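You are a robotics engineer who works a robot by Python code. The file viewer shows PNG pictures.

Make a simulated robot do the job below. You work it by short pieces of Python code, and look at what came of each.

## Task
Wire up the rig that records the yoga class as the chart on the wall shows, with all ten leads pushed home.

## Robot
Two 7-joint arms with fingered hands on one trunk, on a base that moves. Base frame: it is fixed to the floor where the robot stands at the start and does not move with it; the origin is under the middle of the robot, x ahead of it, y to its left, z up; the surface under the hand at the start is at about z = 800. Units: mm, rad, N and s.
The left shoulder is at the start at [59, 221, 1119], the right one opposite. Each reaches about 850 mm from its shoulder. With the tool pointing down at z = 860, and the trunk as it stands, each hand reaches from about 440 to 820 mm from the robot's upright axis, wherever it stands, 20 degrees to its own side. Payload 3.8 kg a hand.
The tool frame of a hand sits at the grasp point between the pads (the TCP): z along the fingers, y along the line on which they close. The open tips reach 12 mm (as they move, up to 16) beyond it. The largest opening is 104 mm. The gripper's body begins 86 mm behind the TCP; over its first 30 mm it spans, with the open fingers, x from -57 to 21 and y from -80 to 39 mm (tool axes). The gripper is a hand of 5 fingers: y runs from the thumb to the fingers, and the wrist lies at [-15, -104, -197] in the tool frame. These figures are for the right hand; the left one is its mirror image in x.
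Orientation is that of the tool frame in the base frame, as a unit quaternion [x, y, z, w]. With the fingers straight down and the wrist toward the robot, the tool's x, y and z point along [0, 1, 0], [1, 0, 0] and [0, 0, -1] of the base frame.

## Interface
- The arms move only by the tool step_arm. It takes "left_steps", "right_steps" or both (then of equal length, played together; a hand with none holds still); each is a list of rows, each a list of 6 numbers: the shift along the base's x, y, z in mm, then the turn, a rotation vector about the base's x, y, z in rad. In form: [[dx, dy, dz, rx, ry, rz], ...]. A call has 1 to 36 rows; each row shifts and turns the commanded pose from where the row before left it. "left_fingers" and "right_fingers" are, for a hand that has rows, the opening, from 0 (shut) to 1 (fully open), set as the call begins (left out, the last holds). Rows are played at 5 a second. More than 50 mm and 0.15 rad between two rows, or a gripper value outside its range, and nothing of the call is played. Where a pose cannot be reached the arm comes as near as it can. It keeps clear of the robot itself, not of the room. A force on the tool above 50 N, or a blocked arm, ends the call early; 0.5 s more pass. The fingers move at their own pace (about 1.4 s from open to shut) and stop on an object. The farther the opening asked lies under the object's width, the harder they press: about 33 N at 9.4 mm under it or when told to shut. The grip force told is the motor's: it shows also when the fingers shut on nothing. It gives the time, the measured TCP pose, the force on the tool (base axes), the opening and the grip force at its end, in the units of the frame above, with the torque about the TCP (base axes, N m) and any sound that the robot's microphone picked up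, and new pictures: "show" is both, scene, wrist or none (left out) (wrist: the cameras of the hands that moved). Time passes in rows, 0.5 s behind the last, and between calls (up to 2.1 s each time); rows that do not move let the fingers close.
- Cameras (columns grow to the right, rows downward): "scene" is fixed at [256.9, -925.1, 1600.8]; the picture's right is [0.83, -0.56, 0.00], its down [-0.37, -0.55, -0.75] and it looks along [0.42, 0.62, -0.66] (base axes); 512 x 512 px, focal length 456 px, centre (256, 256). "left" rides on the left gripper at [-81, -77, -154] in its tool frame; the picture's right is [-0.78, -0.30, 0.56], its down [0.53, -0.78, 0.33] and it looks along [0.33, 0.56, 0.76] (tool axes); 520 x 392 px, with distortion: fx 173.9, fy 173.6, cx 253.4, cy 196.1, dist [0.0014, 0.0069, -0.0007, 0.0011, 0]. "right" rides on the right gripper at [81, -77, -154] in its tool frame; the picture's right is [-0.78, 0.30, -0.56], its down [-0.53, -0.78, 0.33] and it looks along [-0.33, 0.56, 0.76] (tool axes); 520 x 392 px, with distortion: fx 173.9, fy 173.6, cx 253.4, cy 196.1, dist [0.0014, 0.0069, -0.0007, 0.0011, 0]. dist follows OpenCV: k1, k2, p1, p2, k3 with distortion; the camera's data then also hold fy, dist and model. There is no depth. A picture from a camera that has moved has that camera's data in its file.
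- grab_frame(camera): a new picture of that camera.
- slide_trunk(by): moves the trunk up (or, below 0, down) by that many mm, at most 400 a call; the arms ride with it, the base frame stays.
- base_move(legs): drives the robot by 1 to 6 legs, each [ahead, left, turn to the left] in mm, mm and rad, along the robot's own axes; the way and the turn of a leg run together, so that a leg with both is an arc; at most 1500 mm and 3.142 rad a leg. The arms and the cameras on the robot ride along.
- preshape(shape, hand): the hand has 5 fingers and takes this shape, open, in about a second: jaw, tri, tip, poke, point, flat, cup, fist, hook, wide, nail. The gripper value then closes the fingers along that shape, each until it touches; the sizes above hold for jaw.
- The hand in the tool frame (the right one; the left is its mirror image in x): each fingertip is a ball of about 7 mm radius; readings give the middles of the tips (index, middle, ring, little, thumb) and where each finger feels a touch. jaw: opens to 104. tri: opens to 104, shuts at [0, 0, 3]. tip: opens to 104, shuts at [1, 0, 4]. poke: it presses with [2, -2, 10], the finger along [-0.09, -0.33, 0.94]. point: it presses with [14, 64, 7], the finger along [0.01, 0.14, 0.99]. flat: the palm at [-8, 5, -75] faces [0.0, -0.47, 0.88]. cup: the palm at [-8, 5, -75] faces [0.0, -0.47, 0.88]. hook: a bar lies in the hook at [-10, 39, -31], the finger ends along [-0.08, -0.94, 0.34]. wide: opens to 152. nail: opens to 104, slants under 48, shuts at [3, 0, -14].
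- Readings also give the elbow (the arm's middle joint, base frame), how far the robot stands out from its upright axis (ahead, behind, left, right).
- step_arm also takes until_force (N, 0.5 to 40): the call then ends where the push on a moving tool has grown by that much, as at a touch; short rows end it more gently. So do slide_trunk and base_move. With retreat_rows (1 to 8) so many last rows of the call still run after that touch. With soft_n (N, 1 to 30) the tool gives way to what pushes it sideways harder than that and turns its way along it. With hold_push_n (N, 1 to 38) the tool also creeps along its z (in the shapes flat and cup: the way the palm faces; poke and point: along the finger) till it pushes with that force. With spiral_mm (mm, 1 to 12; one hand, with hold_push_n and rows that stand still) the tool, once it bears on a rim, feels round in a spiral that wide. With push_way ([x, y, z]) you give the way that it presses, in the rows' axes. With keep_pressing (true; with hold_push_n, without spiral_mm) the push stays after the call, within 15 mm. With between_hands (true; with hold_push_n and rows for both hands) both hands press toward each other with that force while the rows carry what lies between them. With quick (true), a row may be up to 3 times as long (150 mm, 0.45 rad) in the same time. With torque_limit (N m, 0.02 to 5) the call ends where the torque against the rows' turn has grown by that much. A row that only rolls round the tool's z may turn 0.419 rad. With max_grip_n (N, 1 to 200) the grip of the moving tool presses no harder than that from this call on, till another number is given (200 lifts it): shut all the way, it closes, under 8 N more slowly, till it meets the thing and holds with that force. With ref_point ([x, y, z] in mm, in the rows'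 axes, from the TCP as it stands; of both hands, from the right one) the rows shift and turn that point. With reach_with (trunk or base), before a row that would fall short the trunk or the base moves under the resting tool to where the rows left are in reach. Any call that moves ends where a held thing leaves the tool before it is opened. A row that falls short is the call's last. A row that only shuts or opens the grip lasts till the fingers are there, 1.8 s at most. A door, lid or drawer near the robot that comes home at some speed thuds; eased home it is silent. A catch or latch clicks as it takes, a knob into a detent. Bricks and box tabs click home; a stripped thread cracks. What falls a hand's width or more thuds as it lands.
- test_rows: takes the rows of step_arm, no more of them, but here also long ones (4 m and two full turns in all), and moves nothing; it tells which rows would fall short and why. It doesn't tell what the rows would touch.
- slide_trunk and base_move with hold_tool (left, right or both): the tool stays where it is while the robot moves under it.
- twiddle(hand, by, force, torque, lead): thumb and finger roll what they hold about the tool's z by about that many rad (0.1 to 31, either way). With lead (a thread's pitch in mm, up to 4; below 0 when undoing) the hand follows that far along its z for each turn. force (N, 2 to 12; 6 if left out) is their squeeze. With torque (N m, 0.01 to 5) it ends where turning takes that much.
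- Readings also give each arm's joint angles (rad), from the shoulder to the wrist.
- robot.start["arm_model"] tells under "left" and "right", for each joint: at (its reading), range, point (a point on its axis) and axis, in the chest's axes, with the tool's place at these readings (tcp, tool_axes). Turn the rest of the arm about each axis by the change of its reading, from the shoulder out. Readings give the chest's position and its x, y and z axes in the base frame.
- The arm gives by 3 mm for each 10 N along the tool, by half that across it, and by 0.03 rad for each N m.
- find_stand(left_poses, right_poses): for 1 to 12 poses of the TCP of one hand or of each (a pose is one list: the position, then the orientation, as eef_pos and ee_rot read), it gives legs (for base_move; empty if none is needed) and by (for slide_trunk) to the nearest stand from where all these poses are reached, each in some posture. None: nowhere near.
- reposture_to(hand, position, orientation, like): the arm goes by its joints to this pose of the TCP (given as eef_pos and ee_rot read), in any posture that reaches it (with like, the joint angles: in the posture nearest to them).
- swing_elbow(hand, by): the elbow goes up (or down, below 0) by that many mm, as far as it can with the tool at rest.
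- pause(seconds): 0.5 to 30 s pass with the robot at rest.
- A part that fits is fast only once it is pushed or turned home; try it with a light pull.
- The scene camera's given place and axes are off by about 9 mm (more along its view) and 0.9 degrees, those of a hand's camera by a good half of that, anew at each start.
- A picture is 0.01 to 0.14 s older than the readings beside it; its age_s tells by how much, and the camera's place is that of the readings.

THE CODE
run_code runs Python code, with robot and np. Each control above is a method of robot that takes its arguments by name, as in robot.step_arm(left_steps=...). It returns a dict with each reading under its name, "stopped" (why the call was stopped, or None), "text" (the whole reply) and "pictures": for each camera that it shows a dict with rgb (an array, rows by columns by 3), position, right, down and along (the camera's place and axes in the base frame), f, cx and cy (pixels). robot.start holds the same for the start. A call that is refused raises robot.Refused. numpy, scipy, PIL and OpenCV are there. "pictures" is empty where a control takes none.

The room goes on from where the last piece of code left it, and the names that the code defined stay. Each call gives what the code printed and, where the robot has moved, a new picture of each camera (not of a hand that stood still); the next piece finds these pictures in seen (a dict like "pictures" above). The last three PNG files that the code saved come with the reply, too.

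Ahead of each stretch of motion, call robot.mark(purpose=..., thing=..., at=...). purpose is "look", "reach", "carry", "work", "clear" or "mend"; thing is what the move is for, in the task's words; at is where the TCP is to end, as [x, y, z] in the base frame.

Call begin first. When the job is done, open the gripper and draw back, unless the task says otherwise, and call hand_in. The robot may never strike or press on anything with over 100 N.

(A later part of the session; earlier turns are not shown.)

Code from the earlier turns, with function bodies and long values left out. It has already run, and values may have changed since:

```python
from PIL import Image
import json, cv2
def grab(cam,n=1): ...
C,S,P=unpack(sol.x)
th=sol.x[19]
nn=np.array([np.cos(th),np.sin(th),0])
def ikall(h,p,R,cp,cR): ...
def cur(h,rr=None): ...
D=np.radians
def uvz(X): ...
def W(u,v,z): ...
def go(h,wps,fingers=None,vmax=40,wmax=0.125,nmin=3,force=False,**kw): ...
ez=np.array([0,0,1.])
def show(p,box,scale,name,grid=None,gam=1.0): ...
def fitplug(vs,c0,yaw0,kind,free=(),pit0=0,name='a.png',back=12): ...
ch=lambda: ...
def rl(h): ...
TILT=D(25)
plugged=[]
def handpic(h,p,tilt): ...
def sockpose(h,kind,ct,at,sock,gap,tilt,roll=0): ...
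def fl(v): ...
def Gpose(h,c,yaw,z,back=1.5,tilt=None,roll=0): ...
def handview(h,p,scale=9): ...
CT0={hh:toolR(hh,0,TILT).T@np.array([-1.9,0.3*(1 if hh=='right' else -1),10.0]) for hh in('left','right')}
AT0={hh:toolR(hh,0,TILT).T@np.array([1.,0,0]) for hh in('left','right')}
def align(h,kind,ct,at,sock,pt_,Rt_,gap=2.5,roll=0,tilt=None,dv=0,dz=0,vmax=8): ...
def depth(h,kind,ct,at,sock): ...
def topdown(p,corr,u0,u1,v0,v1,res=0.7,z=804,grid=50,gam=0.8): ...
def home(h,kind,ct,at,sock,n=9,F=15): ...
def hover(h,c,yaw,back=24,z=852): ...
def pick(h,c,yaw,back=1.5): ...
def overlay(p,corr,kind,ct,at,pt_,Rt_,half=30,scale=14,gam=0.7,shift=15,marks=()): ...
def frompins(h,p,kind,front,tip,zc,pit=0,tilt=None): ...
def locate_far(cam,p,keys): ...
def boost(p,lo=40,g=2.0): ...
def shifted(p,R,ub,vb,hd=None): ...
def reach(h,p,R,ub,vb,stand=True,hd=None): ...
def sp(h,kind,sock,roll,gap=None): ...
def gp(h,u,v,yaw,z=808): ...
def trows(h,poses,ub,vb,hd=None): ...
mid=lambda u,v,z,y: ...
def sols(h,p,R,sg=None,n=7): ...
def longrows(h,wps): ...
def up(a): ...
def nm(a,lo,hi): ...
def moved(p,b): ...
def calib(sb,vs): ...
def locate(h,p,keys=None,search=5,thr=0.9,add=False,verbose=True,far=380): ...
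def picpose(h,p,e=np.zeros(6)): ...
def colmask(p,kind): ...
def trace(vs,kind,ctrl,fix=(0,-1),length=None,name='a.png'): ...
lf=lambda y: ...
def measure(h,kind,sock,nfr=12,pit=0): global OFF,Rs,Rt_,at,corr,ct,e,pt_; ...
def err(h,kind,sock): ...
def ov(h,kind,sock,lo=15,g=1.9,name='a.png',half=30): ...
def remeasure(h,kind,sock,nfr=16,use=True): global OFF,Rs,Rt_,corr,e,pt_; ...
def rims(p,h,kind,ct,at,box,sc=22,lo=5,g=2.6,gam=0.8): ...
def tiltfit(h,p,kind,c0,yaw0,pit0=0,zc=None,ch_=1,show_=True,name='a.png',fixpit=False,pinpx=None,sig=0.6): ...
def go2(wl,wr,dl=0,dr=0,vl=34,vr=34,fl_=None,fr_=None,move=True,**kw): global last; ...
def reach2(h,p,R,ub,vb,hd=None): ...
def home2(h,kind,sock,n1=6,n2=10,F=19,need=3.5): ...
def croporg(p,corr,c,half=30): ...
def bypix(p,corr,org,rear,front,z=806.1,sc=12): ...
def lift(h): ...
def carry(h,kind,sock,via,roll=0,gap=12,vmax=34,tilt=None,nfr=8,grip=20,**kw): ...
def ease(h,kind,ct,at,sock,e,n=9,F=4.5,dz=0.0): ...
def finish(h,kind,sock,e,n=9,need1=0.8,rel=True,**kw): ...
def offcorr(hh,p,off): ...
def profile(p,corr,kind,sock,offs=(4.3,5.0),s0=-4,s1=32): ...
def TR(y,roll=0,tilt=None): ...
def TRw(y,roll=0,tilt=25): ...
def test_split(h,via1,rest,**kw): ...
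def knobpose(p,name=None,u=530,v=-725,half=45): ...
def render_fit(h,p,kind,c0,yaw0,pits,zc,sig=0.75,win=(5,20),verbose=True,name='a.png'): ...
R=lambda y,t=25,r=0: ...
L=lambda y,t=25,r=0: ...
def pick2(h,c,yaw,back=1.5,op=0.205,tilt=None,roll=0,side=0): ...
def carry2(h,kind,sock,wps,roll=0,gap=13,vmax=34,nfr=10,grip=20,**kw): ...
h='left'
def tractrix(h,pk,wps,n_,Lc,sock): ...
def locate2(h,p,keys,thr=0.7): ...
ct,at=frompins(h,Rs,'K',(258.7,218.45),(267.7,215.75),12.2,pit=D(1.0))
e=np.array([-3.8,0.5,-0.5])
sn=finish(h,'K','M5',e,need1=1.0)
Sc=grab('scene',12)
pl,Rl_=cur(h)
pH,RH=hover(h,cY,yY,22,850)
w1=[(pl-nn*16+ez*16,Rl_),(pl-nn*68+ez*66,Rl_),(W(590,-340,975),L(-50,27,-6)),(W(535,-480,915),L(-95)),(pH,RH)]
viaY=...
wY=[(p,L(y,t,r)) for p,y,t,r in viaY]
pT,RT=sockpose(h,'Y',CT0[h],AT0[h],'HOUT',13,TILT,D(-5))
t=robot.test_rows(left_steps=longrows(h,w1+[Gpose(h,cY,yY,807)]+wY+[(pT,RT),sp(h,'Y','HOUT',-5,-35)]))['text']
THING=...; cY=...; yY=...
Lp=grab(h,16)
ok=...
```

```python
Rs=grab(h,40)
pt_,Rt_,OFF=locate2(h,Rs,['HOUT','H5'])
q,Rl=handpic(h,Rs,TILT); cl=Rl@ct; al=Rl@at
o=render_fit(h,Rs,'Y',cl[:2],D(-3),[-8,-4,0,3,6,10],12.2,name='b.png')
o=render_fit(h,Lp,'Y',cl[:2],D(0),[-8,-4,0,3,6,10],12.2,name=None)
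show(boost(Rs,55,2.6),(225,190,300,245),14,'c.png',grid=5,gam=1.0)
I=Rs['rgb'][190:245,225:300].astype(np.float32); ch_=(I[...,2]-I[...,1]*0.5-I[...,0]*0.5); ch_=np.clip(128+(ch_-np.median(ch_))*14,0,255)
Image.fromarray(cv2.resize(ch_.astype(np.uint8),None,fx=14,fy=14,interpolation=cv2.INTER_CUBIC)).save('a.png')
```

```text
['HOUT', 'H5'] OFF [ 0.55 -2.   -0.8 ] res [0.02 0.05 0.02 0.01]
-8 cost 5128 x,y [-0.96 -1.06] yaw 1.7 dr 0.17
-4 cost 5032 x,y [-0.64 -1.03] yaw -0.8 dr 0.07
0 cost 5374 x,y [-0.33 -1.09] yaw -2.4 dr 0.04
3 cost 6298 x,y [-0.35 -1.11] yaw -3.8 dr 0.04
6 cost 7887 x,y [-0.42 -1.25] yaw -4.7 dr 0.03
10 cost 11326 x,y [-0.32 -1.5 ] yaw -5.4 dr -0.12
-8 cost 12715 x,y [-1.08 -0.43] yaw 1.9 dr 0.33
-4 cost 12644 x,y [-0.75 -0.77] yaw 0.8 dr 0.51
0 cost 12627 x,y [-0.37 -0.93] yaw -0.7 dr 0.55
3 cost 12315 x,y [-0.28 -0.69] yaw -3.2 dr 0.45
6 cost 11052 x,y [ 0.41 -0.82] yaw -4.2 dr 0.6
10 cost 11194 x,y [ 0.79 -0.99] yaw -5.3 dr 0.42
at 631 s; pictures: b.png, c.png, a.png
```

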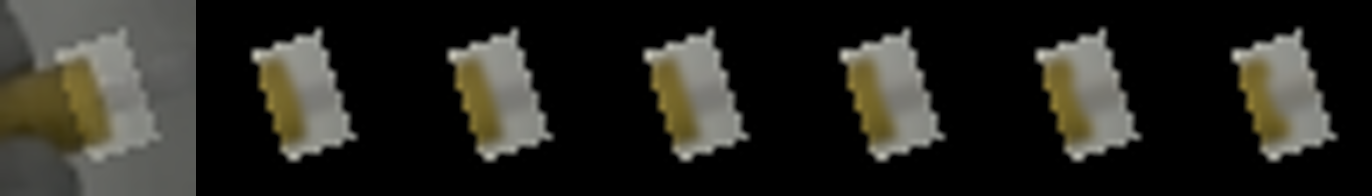

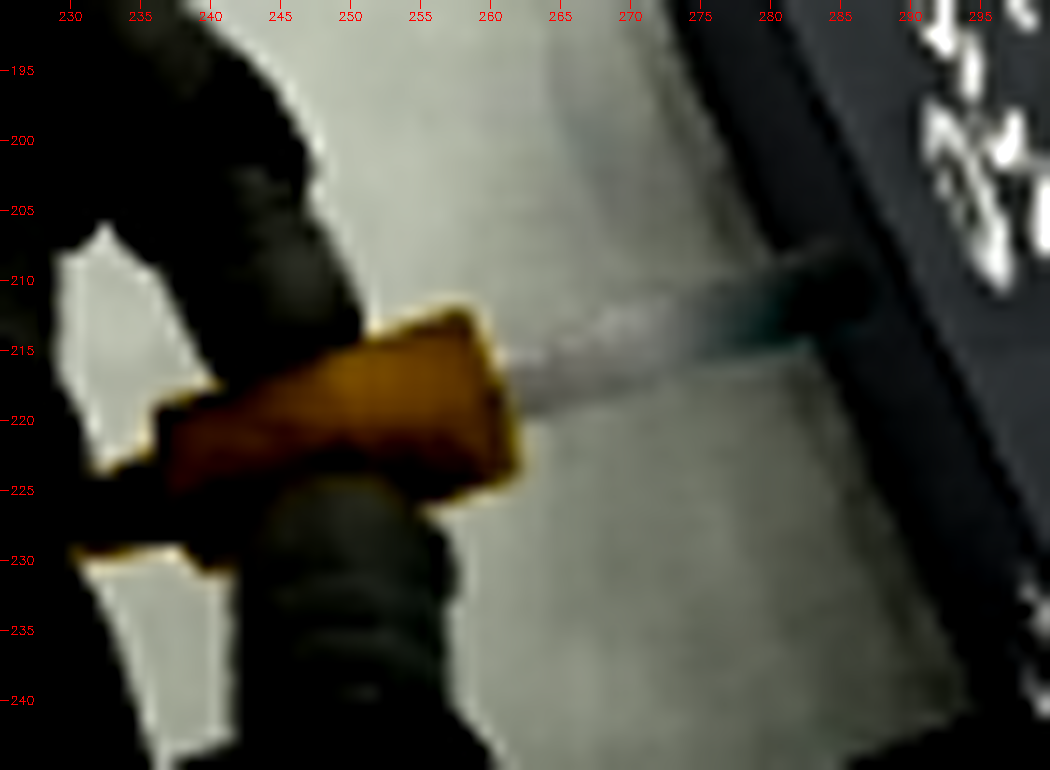

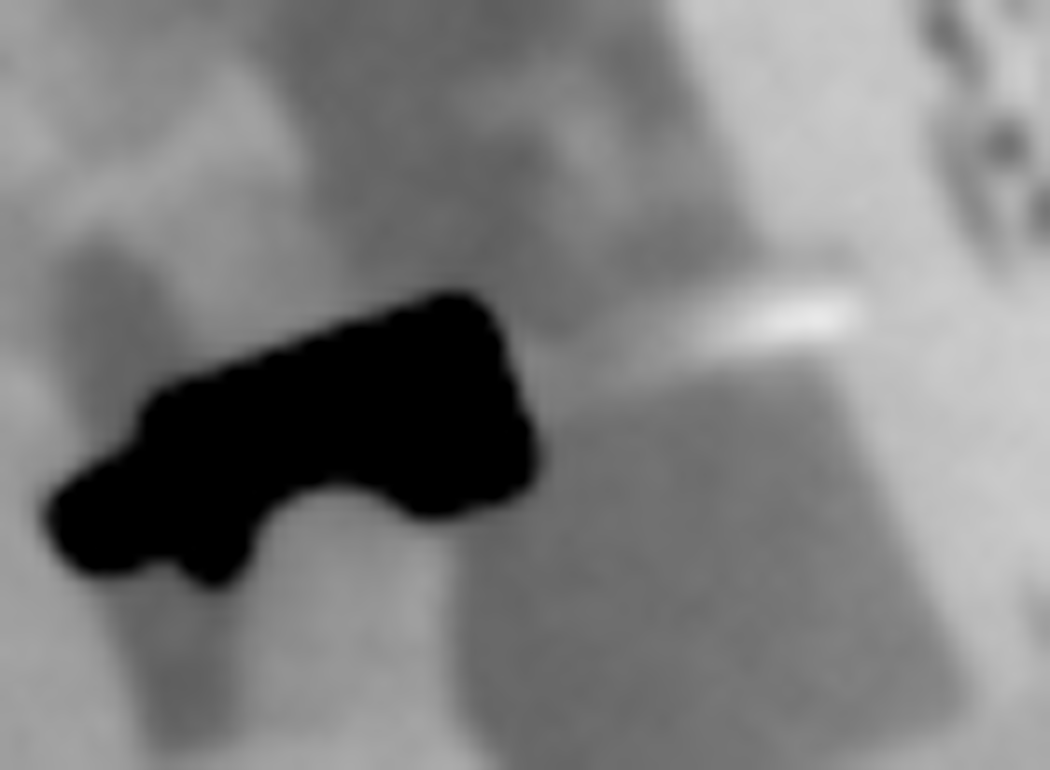

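```python
ct,at=frompins(h,Rs,'Y',(260.3,217.8),(287.4,209.65),12.2,pit=D(-0.5))
e=err(h,'Y','HOUT')
align(h,'Y',ct,at,'HOUT',pt_,Rt_,gap=3.0,roll=D(-5)); rl(h)
Rs=grab(h,36); pt_,Rt_,O2=locate2(h,Rs,['HOUT','H5']); e=err(h,'Y','HOUT'); depth(h,'Y',ct,at,'HOUT'); pb,Rb=picpose(h,Rs)
Image.fromarray(overlay(boost(Rs,40,2.3),C[h],'Y',ct,at,pb,Rb,half=38,scale=14,gam=0.9,marks=[pb+Rb@Rt_.T@(S['HOUT']-pt_)])).save('a.png')
```

```text
pin length 30.2 centre [-0.3 -0.7 12.2] yaw -3.6
tip - socket (u,v,z) [-8.72 -2.18 -3.  ] axis yaw,pitch [-3.8  -0.16]
t 631.8 stopped None
left [760.3 -59.7 890.1] uvz [ 744.27 -166.39  890.1 ] F [-0.7, 0.3, -0.2] T [0.02, 0.05, 0.02] gap 6.3 grip 9.1 q [1.871, 0.372, -1.979, 1.148, -1.976, 1.496, -0.503] elbow [401.1, -18.2, 1147.8]
  > left joints allow a turn about the tool's z of: [2.793, -0.873]
['fingertips: [[-4.0, 9.6, -13.5], [9.3, -2.1, -58.6], [24.9, -3.1, -66.9], [36.7, -4.9, -70.9], [-3.2, -12.3, -14.9]]', 'touch: [[-3.0, 4.5, -13.3], -, -, -, [-2.9, -7.9, -13.8]]']
['HOUT', 'H5'] OFF [-0.35 -2.74 -0.64] res [ 0.11  0.14 -0.11 -0.07]
tip - socket (u,v,z) [-3.07 -0.64 -0.13] axis yaw,pitch [-0.13 -0.11]
tip by readings [-2.85  1.11  1.83]
at 632 s; pictures: scene, left, a.png
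```

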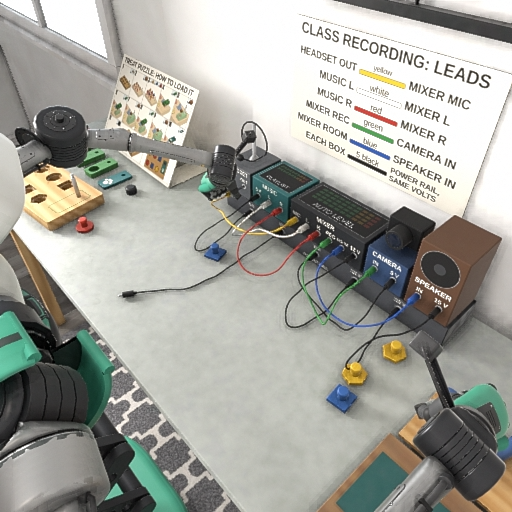

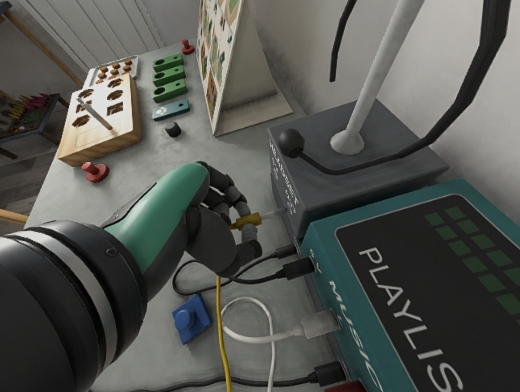

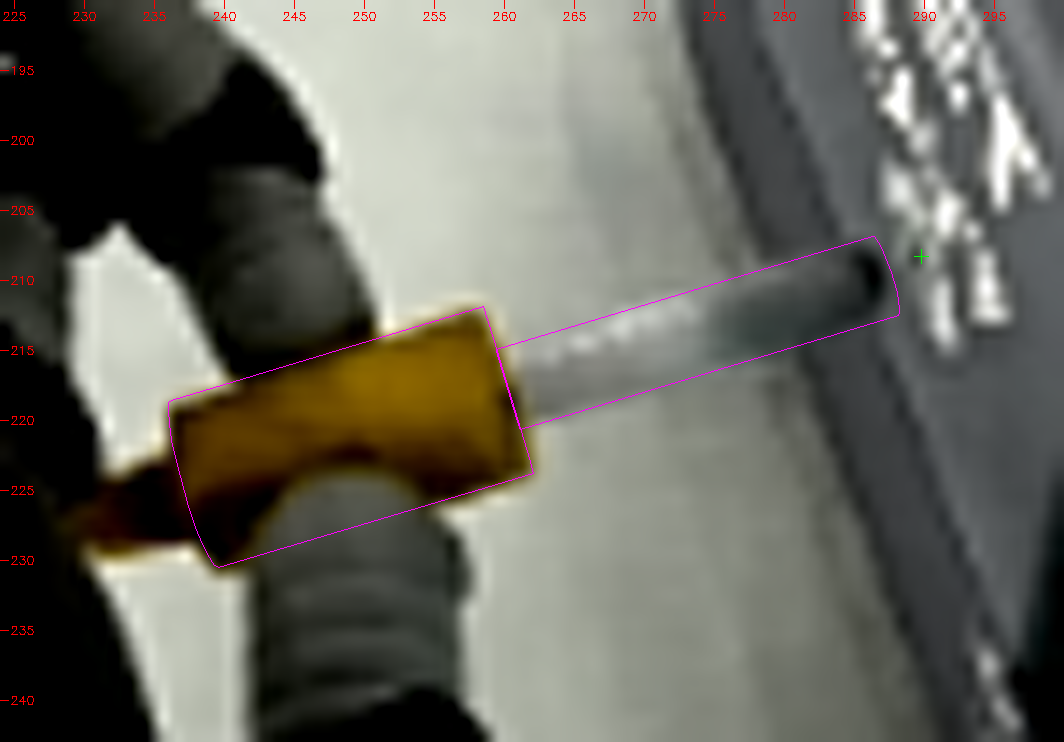

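```python
e=np.array([-3.0,-0.7,0.15]); OFF=W(0.2,-2.2,-0.7); sn=finish(h,'Y','HOUT',e,n=11,need1=2.5,n1=12,need=8); print(sn,plugged)
```

```text
t 634.5 stopped None
left [772.4 -56.4 889. ] uvz [ 756.71 -164.83  889.  ] F [-1.3, -0.7, 0.1] T [0.02, -0.02, -0.01] gap 7.0 grip 5.1 q [1.854, 0.333, -1.974, 1.059, -1.97, 1.475, -0.548] elbow [403.1, -26.3, 1138.5]
  > left joints allow a turn about the tool's z of: [2.793, -0.698]
['mean force: [0.01, -0.31, 0.15]', 'fingertips: [[-2.7, 9.7, -13.0], [9.2, -1.7, -57.9], [24.4, -4.9, -64.7], [37.6, -5.7, -70.0], [-3.2, -12.3, -14.9]]', 'touch: [[-3.2, 4.7, -13.1], -, -, -, [-3.5, -8.4, -14.5]]']
tip by readings [9.59 2.67 0.73]
t 637.1 stopped None
left [780.8 -54.5 889.9] uvz [ 765.3  -164.14  889.9 ] F [-5.0, -0.4, 0.3] T [0.02, -0.05, 0.02] gap 7.0 grip 13.1 q [1.838, 0.297, -1.97, 0.977, -1.965, 1.459, -0.585] elbow [409.2, -33.5, 1136.2]
  > left joints allow a turn about the tool's z of: [2.793, -0.524]
['mean force: [-3.36, -0.56, -0.02]', 'fingertips: [[-2.8, 10.0, -14.1], [9.6, -3.1, -57.6], [25.0, -4.2, -65.9], [37.0, -5.1, -70.9], [-2.2, -13.1, -15.7]]', 'touch: [[-1.4, 5.3, -12.1], -, -, -, [-2.4, -7.7, -14.0]]']
tip by readings [18.15  3.37  1.71]
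t 639.6 stopped None
left [792.  -53.5 889.7] uvz [ 776.53 -164.73  889.7 ] F [-8.1, -3.2, -1.2] T [-0.01, -0.08, -0.06] gap 7.0 grip 20.0 q [1.819, 0.253, -1.963, 0.881, -1.96, 1.438, -0.627] elbow [414.2, -50.4, 1131.8]
  > left joints allow a turn about the tool's z of: [2.967, -0.349]
['mean force: [-10.15, -2.09, -1.2]', 'fingertips: [[-2.8, 10.0, -14.1], [9.6, -3.1, -57.6], [25.0, -4.2, -65.9], [37.0, -5.1, -70.9], [-2.3, -12.0, -15.4]]', 'touch: [[-2.7, 4.8, -11.3], -, -, -, [-3.1, -7.9, -13.1]]']
tip by readings [29.36  2.88  1.59]
t 641.5 stopped None
left [796.9 -52.7 889.6] uvz [ 781.49 -164.63  889.6 ] F [-18.0, -3.8, -1.8] T [-0.01, -0.22, 0.01] gap 6.2 grip 22.2 q [1.805, 0.225, -1.96, 0.822, -1.955, 1.428, -0.653] elbow [415.5, -58.0, 1130.1]
  > left joints allow a turn about the tool's z of: [2.967, -0.175]
  > heard: snap
['mean force: [-14.53, -2.93, -0.82]', 'fingertips: [[-2.6, 9.6, -12.1], [9.6, -3.1, -57.6], [25.0, -4.2, -65.9], [37.0, -5.1, -70.9], [0.3, -11.2, -16.2]]', 'touch: [[-3.4, 5.4, -10.9], -, -, -, [-2.5, -6.9, -13.5]]']
tip by readings [34.32  3.07  1.48]
snap True
t 643.0 stopped None
left [794.6 -53.7 889. ] uvz [ 779.07 -165.29  889.  ] F [5.0, -1.0, -0.3] T [0.03, 0.06, -0.06] gap 5.0 grip 22.1 q [1.822, 0.258, -1.962, 0.89, -1.962, 1.438, -0.627] elbow [412.4, -49.3, 1132.4]
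  > left joints allow a turn about the tool's z of: [2.967, -0.349]
moved back 2.4 mean F [1.05, -1.19, -0.44]
t 644.7 stopped None
left [792.5 -53.1 889.9] uvz [ 777.08 -164.4   889.9 ] F [0.0, 0.2, 0.3] T [0.03, -0.01, -0.01] gap 25.6 grip 0.0 q [1.822, 0.262, -1.962, 0.895, -1.963, 1.44, -0.621] elbow [414.6, -47.8, 1133.5]
  > left joints allow a turn about the tool's z of: [2.967, -0.349]
True ['P3', 'P2', 'MR', 'XMIC', 'XL', 'XR', 'P5', 'S15', 'SIN', 'ML', 'C5', 'P4', 'XREC', 'XROOM', 'X12', 'CIN', 'P1', 'M5', 'HOUT']
at 645 s; pictures: scene, left
```

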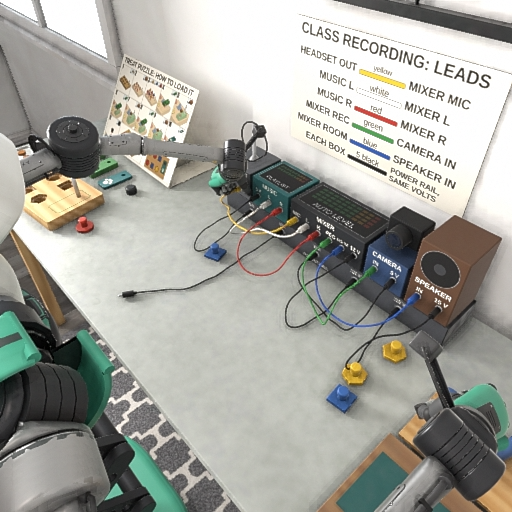

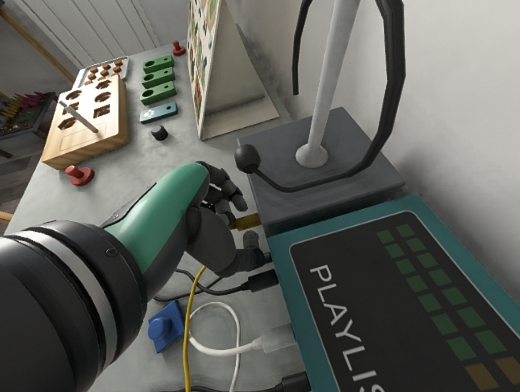

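```python
Sc=grab('scene',12)
c2,y2,_,_=fitplug([(Sc,C['scene'])],W(387,-210,806.1),th+D(150),'K',back=3,name='b.png')
pl,Rl_=cur(h)
pH,RH=hover(h,c2,y2,22,850)
w1=[(pl-nn*16+ez*16,Rl_),(W(705,-160,950),L(10,27,-4)),(W(580,-170,955),L(58,27)),(W(470,-205,915),L(112)),(W(418,-222,872),L(142)),(pH,RH)]
via2=[(W(395,-218,868),149,25,0),(W(420,-225,945),143,30,0),(W(478,-160,980),112,35,0),(W(560,-105,978),72,33,-3),(W(640,-100,950),35,28,-8),(W(708,-117,910),8,25,-12)]
w2=[(p,L(y,t,r)) for p,y,t,r in via2]
pT,RT=sockpose(h,'K',CT0[h],AT0[h],'H5',14,TILT,D(-12)); print(uvz(pT))
pk=Gpose(h,c2,y2,807)
t=robot.test_rows(left_steps=longrows(h,w1+[pk]+w2+[(pT,RT),sp(h,'K','H5',-12,-13)]))['text']; print(t[:700])
for p,Rr in w1+[pk]+w2:
    Q,mar,El,sl=ikall(h,p,Rr,*ch())
    if Q is None: print('none'); continue
    ok=(Q[:,1]<1.5)&(Q[:,5]>0)&(El[:,2]>930)&(Q[:,2]<0); i=np.argmax(np.where(ok,mar,-9)); rear=p+Rr@(CT0[h]-AT0[h]*12)
    print(uvz(p).round(0),round(sl),mar[i].round(2),Q[i].round(2),El[i].round(0),'cord span',np.linalg.norm(rear-(S['P2']-nn*25)).round(0))
```

```text
plug K uvz [ 386.93 -216.27  806.1 ] yaw rel 147.3 pit 0.0 {'L': 24.0, 'D': 12.2, 'pl': 9.5, 'pd': 5.5} rms 0.36
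[ 754.78 -121.44  888.34]
every row is in reach
left fingertips at the last pose, as now bent (base frame): [[784.0, 11.0, 896.0], [763.0, -10.0, 928.0], [745.0, -15.0, 929.0], [732.0, -17.0, 930.0], [789.0, -27.0, 906.0]]
[ 761. -164.  906.] 55 0.53 [ 1.89  0.32 -1.99  1.04 -1.93  1.47 -0.57] [ 405.  -31. 1151.] cord span 174.0
[ 705. -160.  950.] 102 0.4 [ 2.09  0.42 -2.09  1.36 -1.82  1.61 -0.34] [ 383.   -5. 1201.] cord span 213.0
[ 580. -170.  955.] 96 0.16 [ 2.26  0.17 -2.41  1.32 -1.06  1.84  0.37] [ 390.  -70. 1247.] cord span 269.0
[ 470. -205.  915.] 120 0.25 [ 2.17  0.4  -2.31  1.46 -0.62  1.73  1.25] [ 379.   -8. 1217.] cord span 319.0
[ 418. -222.  872.] 167 0.5 [ 1.9   0.75 -2.01  1.69 -0.76  1.51  1.81] [ 336.   74. 1145.] cord span 350.0
[ 401. -227.  836.] 178 0.58 [ 1.76  0.82 -1.92  1.75 -0.86  1.42  1.9 ] [ 324.   87. 1114.] cord span 362.0
[ 384. -216.  793.] 182 0.61 [ 1.68  0.85 -1.95  1.76 -0.93  1.36  1.86] [ 316.   92. 1096.] cord span 382.0
[ 395. -218.  868.] 194 0.57 [ 1.86  0.88 -1.96  1.82 -0.8   1.43  1.93] [ 310.   98. 1134.] cord span 372.0
[ 420. -225.  945.] 159 0.39 [ 2.17  0.66 -2.18  1.66 -0.52  1.59  1.82] [ 340.   54. 1206.] cord span 364.0
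[ 478. -160.  980.] 106 0.08 [ 2.33  0.31 -2.49  1.38 -0.53  1.92  1.19] [ 370.  -29. 1257.] cord span 351.0
[ 560. -105.  978.] 112 0.1 [ 2.34  0.31 -2.46  1.41 -1.05  1.87  0.57] [ 368.  -31. 1262.] cord span 326.0
[ 640. -100.  950.] 130 0.29 [ 2.2   0.54 -2.2   1.51 -1.62  1.72  0.06] [ 357.   26. 1220.] cord span 281.0
[ 708. -117.  910.] 111 0.51 [ 2.02  0.6  -2.06  1.41 -1.86  1.45 -0.41] [ 360.   42. 1177.] cord span 229.0
at 645 s; pictures: scene, b.png
```

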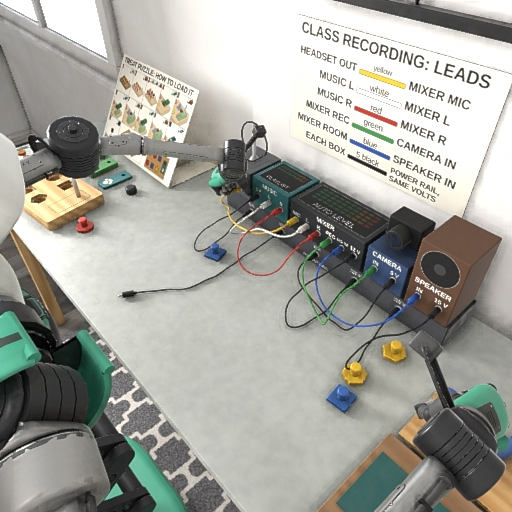

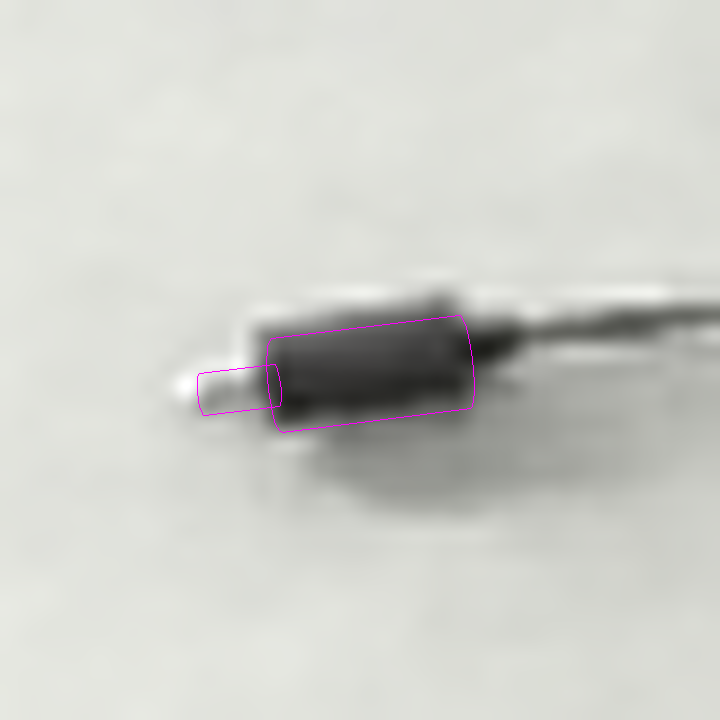

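```python
via2=[(W(393,-214,868),149,25,0),(W(415,-228,955),148,32,0),(W(466,-165,1005),140,40,0),(W(528,-100,1000),118,38,0),(W(590,-80,975),75,32,-3),(W(655,-95,945),35,27,-8),(W(712,-117,910),8,25,-12)]
w2=[(p,L(y,t,r)) for p,y,t,r in via2]
t=robot.test_rows(left_steps=longrows(h,w1+[pk]+w2+[(pT,RT),sp(h,'K','H5',-12,-13)]))['text']; print(t[:400])
if 'every row is in reach' in t:
    THING='black lead (headset 6 V)'
    robot.mark(purpose='reach',thing=THING,at=fl(pk[0]))
    r=go(h,w1,vmax=34,wmax=0.14)
    if r:
        Lp=grab(h,16)
        c2,y2,_,_=fitplug([(Lp,C[h])],c2+W(0,5,0),y2,'K',back=-3)
        Sc=grab('scene',12); show(Sc,(180,170,330,300),7,'c.png',gam=0.75)
```

```text
left hand would fall short: row 11, 12 (row 11: joint 3, 6 at its end (1 is at the shoulder); short by 51.0 mm and 0.209 rad; another posture of the arm reaches the last pose; with reach_with the robot looks for a place from which the rows are in reach)
left fingertips at the last pose, as now bent (base frame): [[785.0, 11.0, 896.0], [763.0, -10.0, 928.0], [745.0, -15.0, 929.0], [732.0, -17.0, 93
at 645 s; pictures: scene
```

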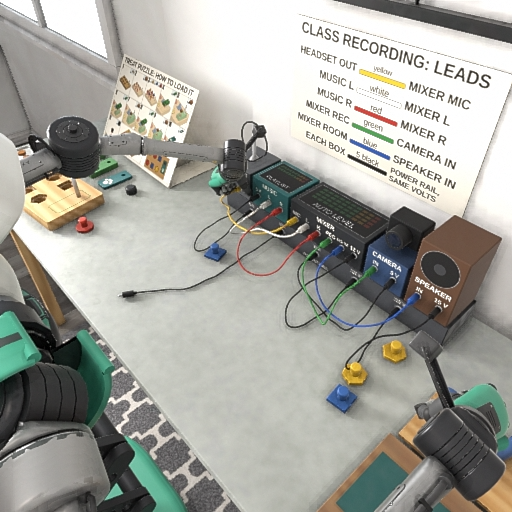

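```python
via2=[(W(393,-214,868),149,25,0),(W(415,-228,955),148,30,0),(W(464,-165,1000),142,34,0),(W(498,-98,972),124,27,0),(W(550,-72,942),84,25,-3),(W(632,-86,930),40,25,-8),(W(710,-116,905),8,25,-12)]
w2=[(p,L(y,t,r)) for p,y,t,r in via2]
t=robot.test_rows(left_steps=longrows(h,w1+[pk]+w2+[(pT,RT),sp(h,'K','H5',-12,-13)]))['text']; print(t[:400])
for p,Rr in w2:
    Q,mar,El,sl=ikall(h,p,Rr,*ch())
    ok=(Q[:,1]<1.5)&(Q[:,5]>0)&(El[:,2]>930)&(Q[:,2]<0); i=np.argmax(np.where(ok,mar,-9)); rear=p+Rr@(CT0[h]-AT0[h]*12)
    print(uvz(p).round(0),round(sl),mar[i].round(2),'cord span',np.linalg.norm(rear-(S['P2']-nn*25)).round(0))
if 'every row is in reach' in t:
    THING='black lead (headset 6 V)'
    robot.mark(purpose='reach',thing=THING,at=fl(pk[0]))
    r=go(h,w1,vmax=34,wmax=0.14)
    if r:
        Lp=grab(h,16)
        c2,y2,_,_=fitplug([(Lp,C[h])],c2+W(0,5,0),y2,'K',back=-3)
        Sc=grab('scene',12); show(Sc,(180,170,330,300),7,'c.png',gam=0.75)
```

```text
every row is in reach
left fingertips at the last pose, as now bent (base frame): [[785.0, 11.0, 896.0], [763.0, -10.0, 928.0], [745.0, -15.0, 929.0], [732.0, -17.0, 930.0], [789.0, -27.0, 906.0]]
[ 393. -214.  868.] 196 0.57 cord span 375.0
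[ 415. -228.  955.] 168 0.43 cord span 371.0
[ 464. -165. 1000.] 109 0.15 cord span 367.0
[498. -98. 972.] 92 0.1 cord span 364.0
[550. -72. 942.] 100 0.12 cord span 339.0
[632. -86. 930.] 123 0.3 cord span 286.0
[ 710. -116.  905.] 109 0.52 cord span 228.0
23 every row is in reach
t 649.8 stopped None
left [ 430.3 -168.1  835.1] uvz [ 402.27 -227.14  835.1 ] F [0.6, 0.0, -0.1] T [0.0, -0.01, -0.05] gap 25.5 grip 0.1 q [1.922, 0.749, -2.154, 1.74, -0.728, 1.323, 1.801] elbow [334.2, 77.3, 1150.7]
  > left joints allow a turn about the tool's z of: [5.061, -1.047]
plug K uvz [ 385.47 -212.54  806.1 ] yaw rel 148.2 pit 0.0 {'L': 24.0, 'D': 12.2, 'pl': 9.5, 'pd': 5.5} rms 0.79
at 650 s; pictures: scene, left, a.png, c.png
```

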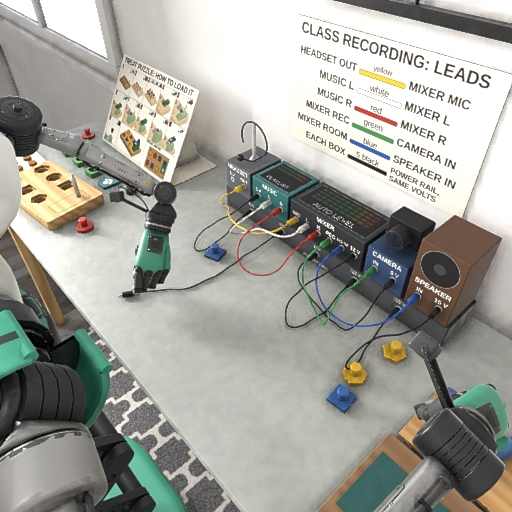

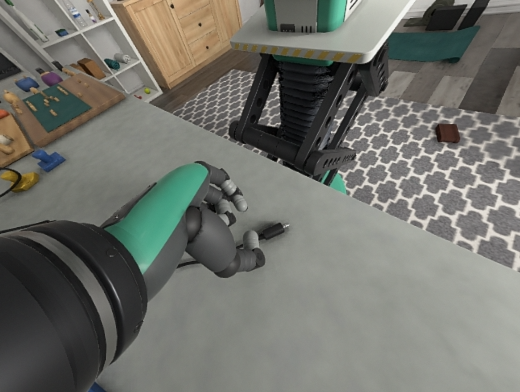

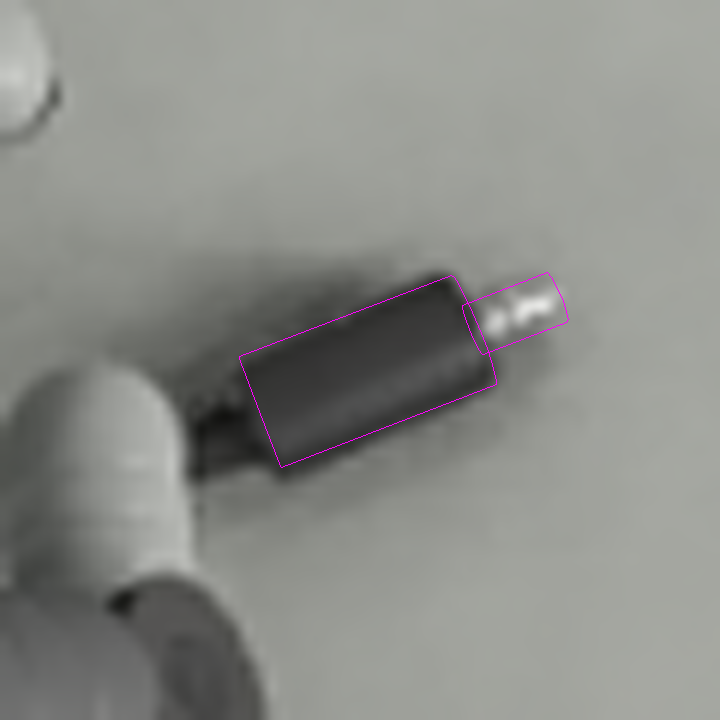

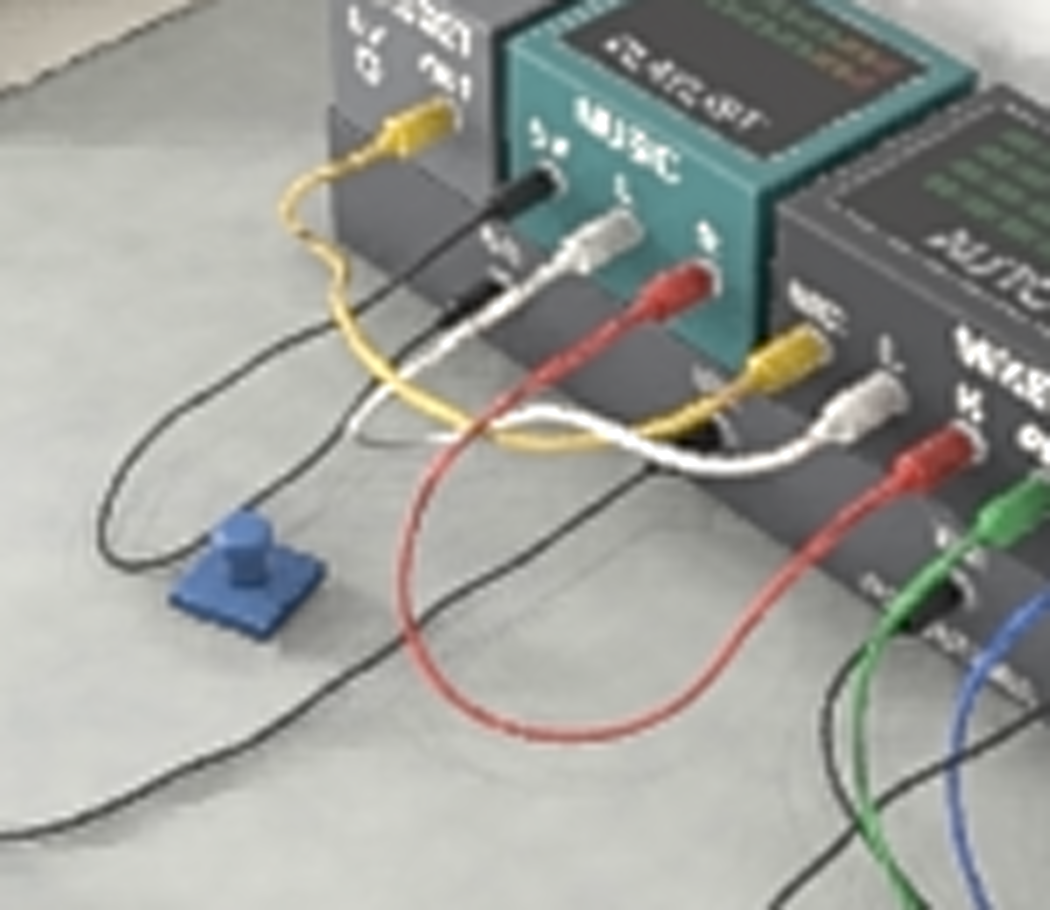

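```python
OFF=W(0.2,-2.1,-0.6)
ok=pick(h,c2-lf(y2)*0.6,y2,1.7); print(ok)
Lp=grab(h,12); Image.fromarray(handview(h,boost(Lp,10,1.5))).save('c.png')
if ok: ok=carry2(h,'K','H5',w2,roll=D(-12),gap=14,wmax=0.14,vmax=30,nfr=24)
```

```text
5 every row is in reach
t 651.1 stopped None
left [ 409.3 -156.   797. ] uvz [ 383.19 -212.2   797.  ] F [0.3, -0.6, -0.4] T [-0.01, 0.0, 0.01] gap 25.5 grip 0.1 q [1.859, 0.789, -2.194, 1.765, -0.778, 1.262, 1.763] elbow [324.4, 85.5, 1134.1]
  > left joints allow a turn about the tool's z of: [5.061, -0.873]
t 652.5 stopped None
left [ 408.5 -155.6  793.5] uvz [ 382.45 -211.69  793.5 ] F [-0.3, 0.2, 2.8] T [0.02, -0.01, 0.01] gap 25.3 grip 0.2 q [1.85, 0.785, -2.196, 1.758, -0.78, 1.257, 1.758] elbow [330.3, 83.8, 1131.2]
  > left joints allow a turn about the tool's z of: [5.061, -0.873]
['mean force: [0.19, -0.16, 0.73]', 'fingertips: [[-1.7, 19.6, -14.8], [9.0, -4.1, -47.7], [25.6, -6.3, -55.5], [36.1, -8.1, -60.1], [-2.0, -21.4, -15.3]]', 'touch: [[2.5, 14.8, -6.6], -, -, -, [2.2, -23.9, -7.2]]']
G [ 386.54 -212.44  807.15]
t 654.0 stopped None
left [ 408.7 -155.7  793.1] uvz [ 382.64 -211.82  793.1 ] F [-0.8, 0.6, 3.4] T [-0.02, -0.01, 0.04] gap 8.6 grip 3.2 q [1.848, 0.785, -2.196, 1.758, -0.78, 1.257, 1.758] elbow [330.3, 83.8, 1131.2]
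  > left joints allow a turn about the tool's z of: [5.061, -0.873]
['mean force: [0.23, 0.45, 2.72]', 'fingertips: [[-5.1, 10.4, -13.9], [8.7, -3.5, -50.7], [24.6, -6.8, -58.8], [36.4, -8.5, -64.7], [-3.3, -14.0, -15.0]]', 'touch: [[-2.4, 7.3, -11.9], -, -, -, [-1.7, -7.3, -15.0]]']
G [ 386.72 -212.57  806.75]
True
t 655.0 stopped None
left [ 409.  -156.4  813.7] uvz [ 382.84 -212.55  813.7 ] F [0.4, -0.2, 0.6] T [0.02, 0.01, 0.01] gap 7.3 grip 5.4 q [1.89, 0.81, -2.183, 1.792, -0.773, 1.283, 1.784] elbow [321.1, 88.1, 1143.8]
  > left joints allow a turn about the tool's z of: [5.061, -0.873]
['fingertips: [[-3.8, 10.1, -12.9], [8.7, -2.4, -57.9], [24.7, -5.0, -65.0], [36.8, -6.1, -70.6], [-1.5, -13.0, -15.6]]', 'touch: [[-3.8, 4.2, -13.4], -, -, -, [-1.8, -8.0, -14.0]]']
29 every row is in reach
t 661.5 stopped None
left [763.6 -11.4 887.9] uvz [ 754.35 -119.04  887.9 ] F [-0.2, 0.1, 1.3] T [-0.05, 0.01, 0.02] gap 5.3 grip 9.5 q [1.986, 0.48, -2.166, 1.178, -1.789, 1.243, -0.602] elbow [380.4, 13.0, 1171.3]
  > left joints allow a turn about the tool's z of: [3.316, -0.873]
['fingertips: [[-4.5, 8.6, -12.5], [8.7, -1.7, -59.1], [25.1, -3.6, -65.8], [36.8, -5.4, -70.5], [-4.2, -13.2, -14.1]]', 'touch: [[-3.6, 4.8, -12.1], -, -, -, [-3.8, -7.7, -13.1]]']
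locate ['H5'] true - reading (uvz) [ 0.86 -2.64 -0.76] res 0.03
OFF [ 0.62 -2.21 -0.54]
in hand (level frame) [ 0.02 -0.73 12.2 ] rel G [ 3.85  0.77 -1.46] yaw 0.2 rms 0.62
tip - socket (u,v,z) [-12.56  -0.18  -1.19] axis yaw,pitch [ 0.47 -0.05]
at 662 s; pictures: scene, left, c.png, a.png
```

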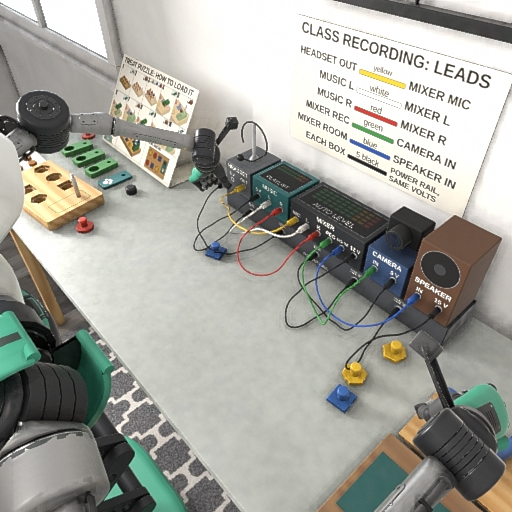

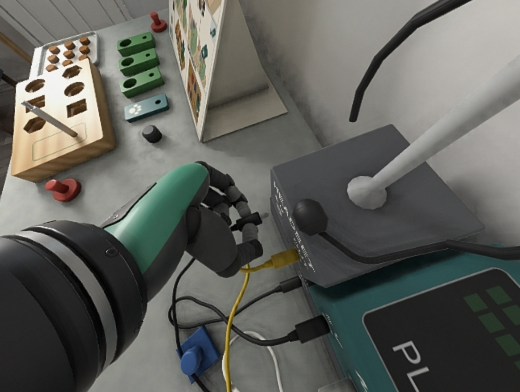

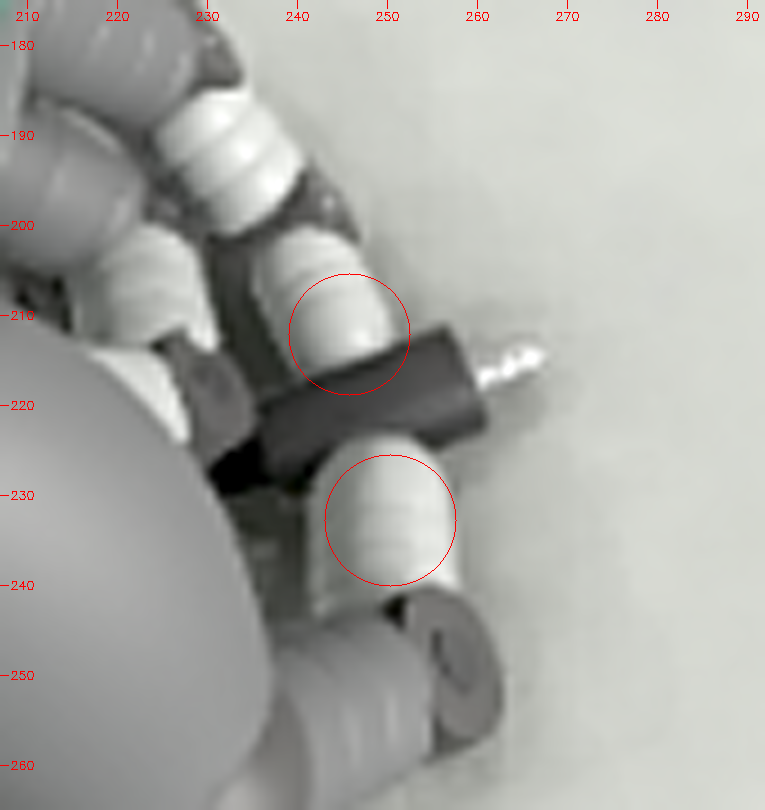

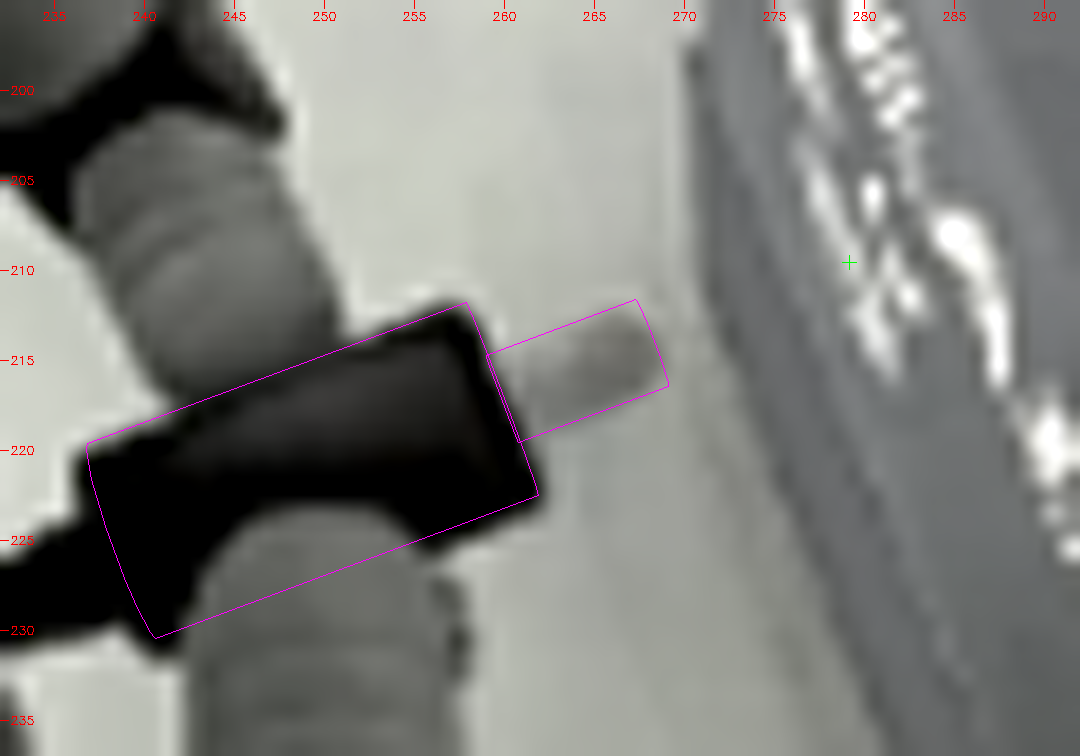

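```python
Sc2=grab('scene',16)
a=show(Sc,(180,190,270,280),7,None,gam=0.75); b=show(Sc2,(180,190,270,280),7,None,gam=0.75)
Image.fromarray(np.hstack([a,b])).save('a.png')
Rs=grab(h,30)
show(boost(Rs,10,1.4),(140,230,340,392),5.5,'b.png',gam=0.7)
q,Rl=handpic(h,Rs,TILT); cl=Rl@ct; al=Rl@at
o=render_fit(h,Rs,'K',cl[:2],np.arctan2(al[1],al[0]),[-6,-3,0,4,8],12.2,name='c.png')
```

```text
-6 cost 10664 x,y [-0.38 -1.31] yaw 4.8 dr 0.62
-3 cost 10440 x,y [-0.11 -1.25] yaw 2.7 dr 0.58
0 cost 10256 x,y [ 0.08 -1.43] yaw 2.7 dr 0.56
4 cost 10215 x,y [ 0.13 -1.4 ] yaw 0.2 dr 0.63
8 cost 11470 x,y [-0.21 -1.24] yaw -2.7 dr 0.56
at 662 s; pictures: a.png, b.png, c.png
```

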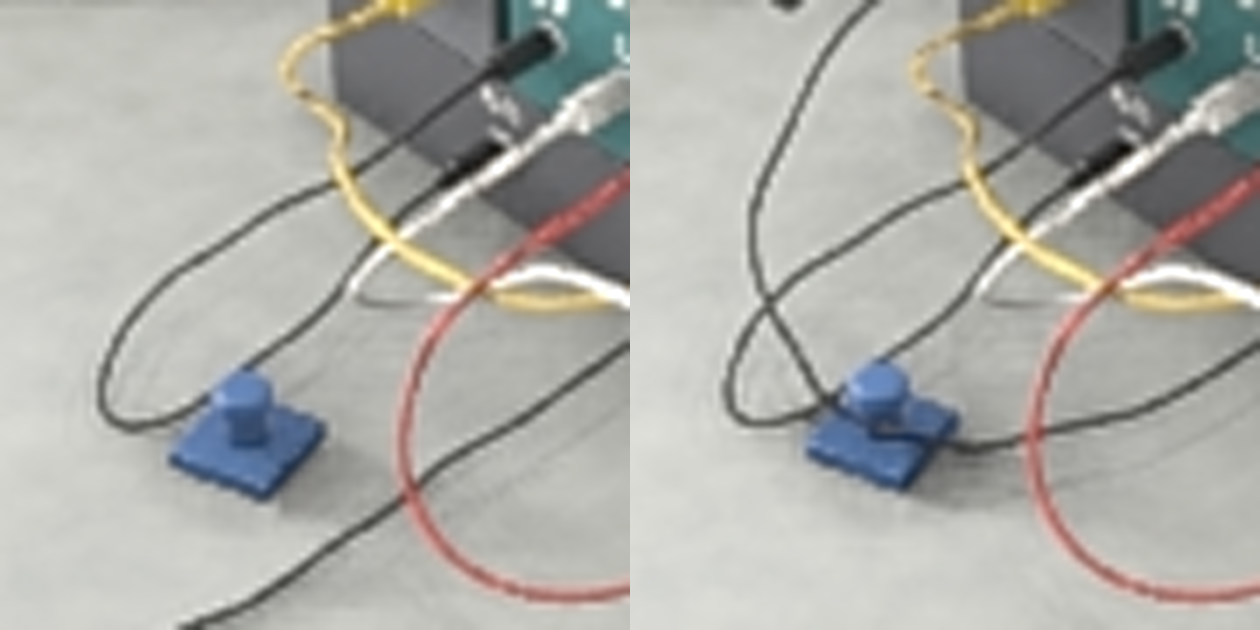

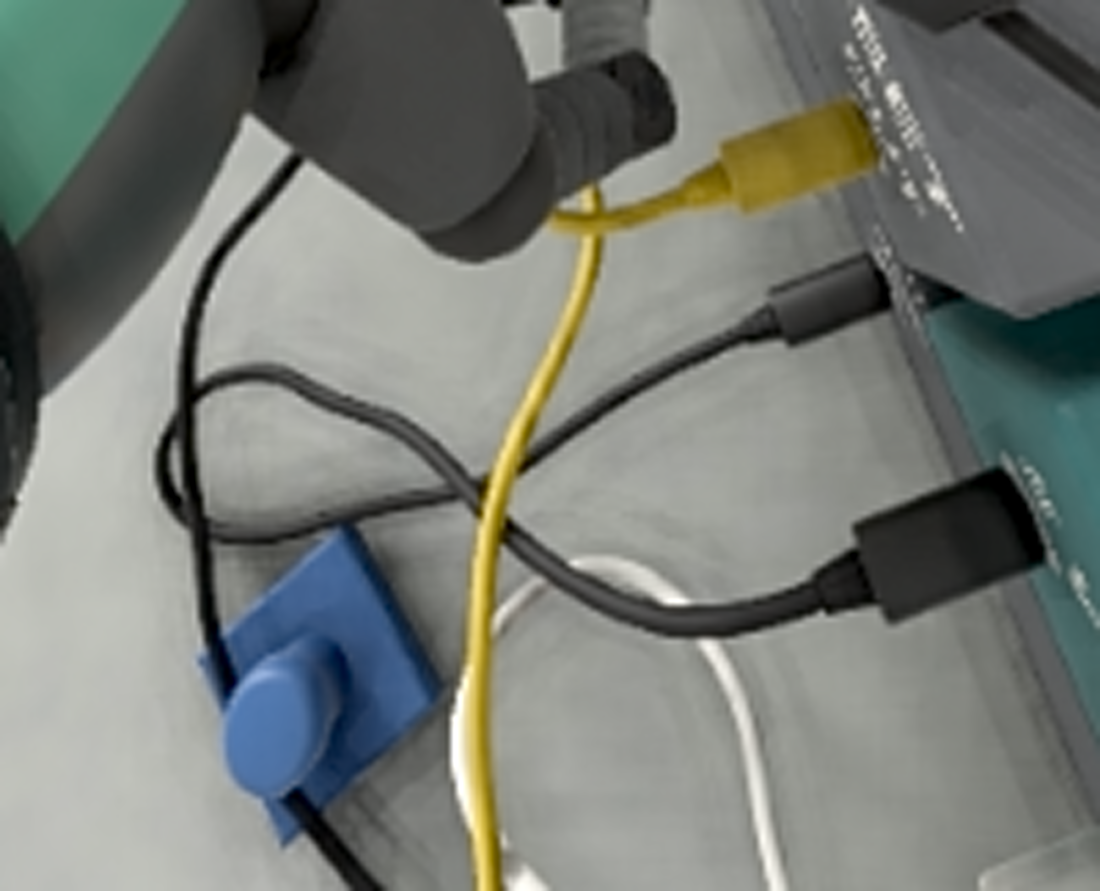

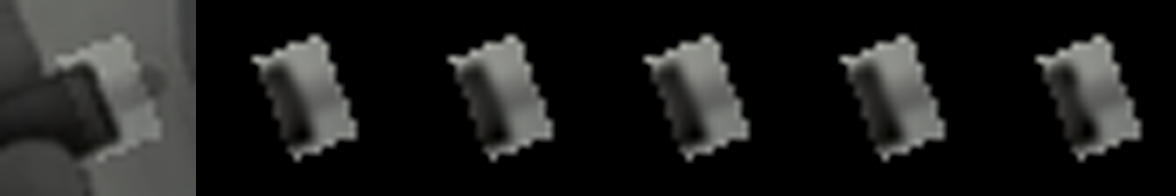

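```python
S0=robot.start['pictures']['scene']
ims=[topdown(p,C['scene'],580,680,-185,-285,res=0.22,z=809,grid=10,gam=0.8) for p in (S0,Sc,Sc2)]
Image.fromarray(np.hstack(ims)).save('a.png')
Image.fromarray(topdown(boost(Rs,10,1.4),C[h],560,720,-150,-310,res=0.2,z=809,grid=10,gam=0.7)).save('b.png')
```

```text
at 662 s; pictures: a.png, b.png
```

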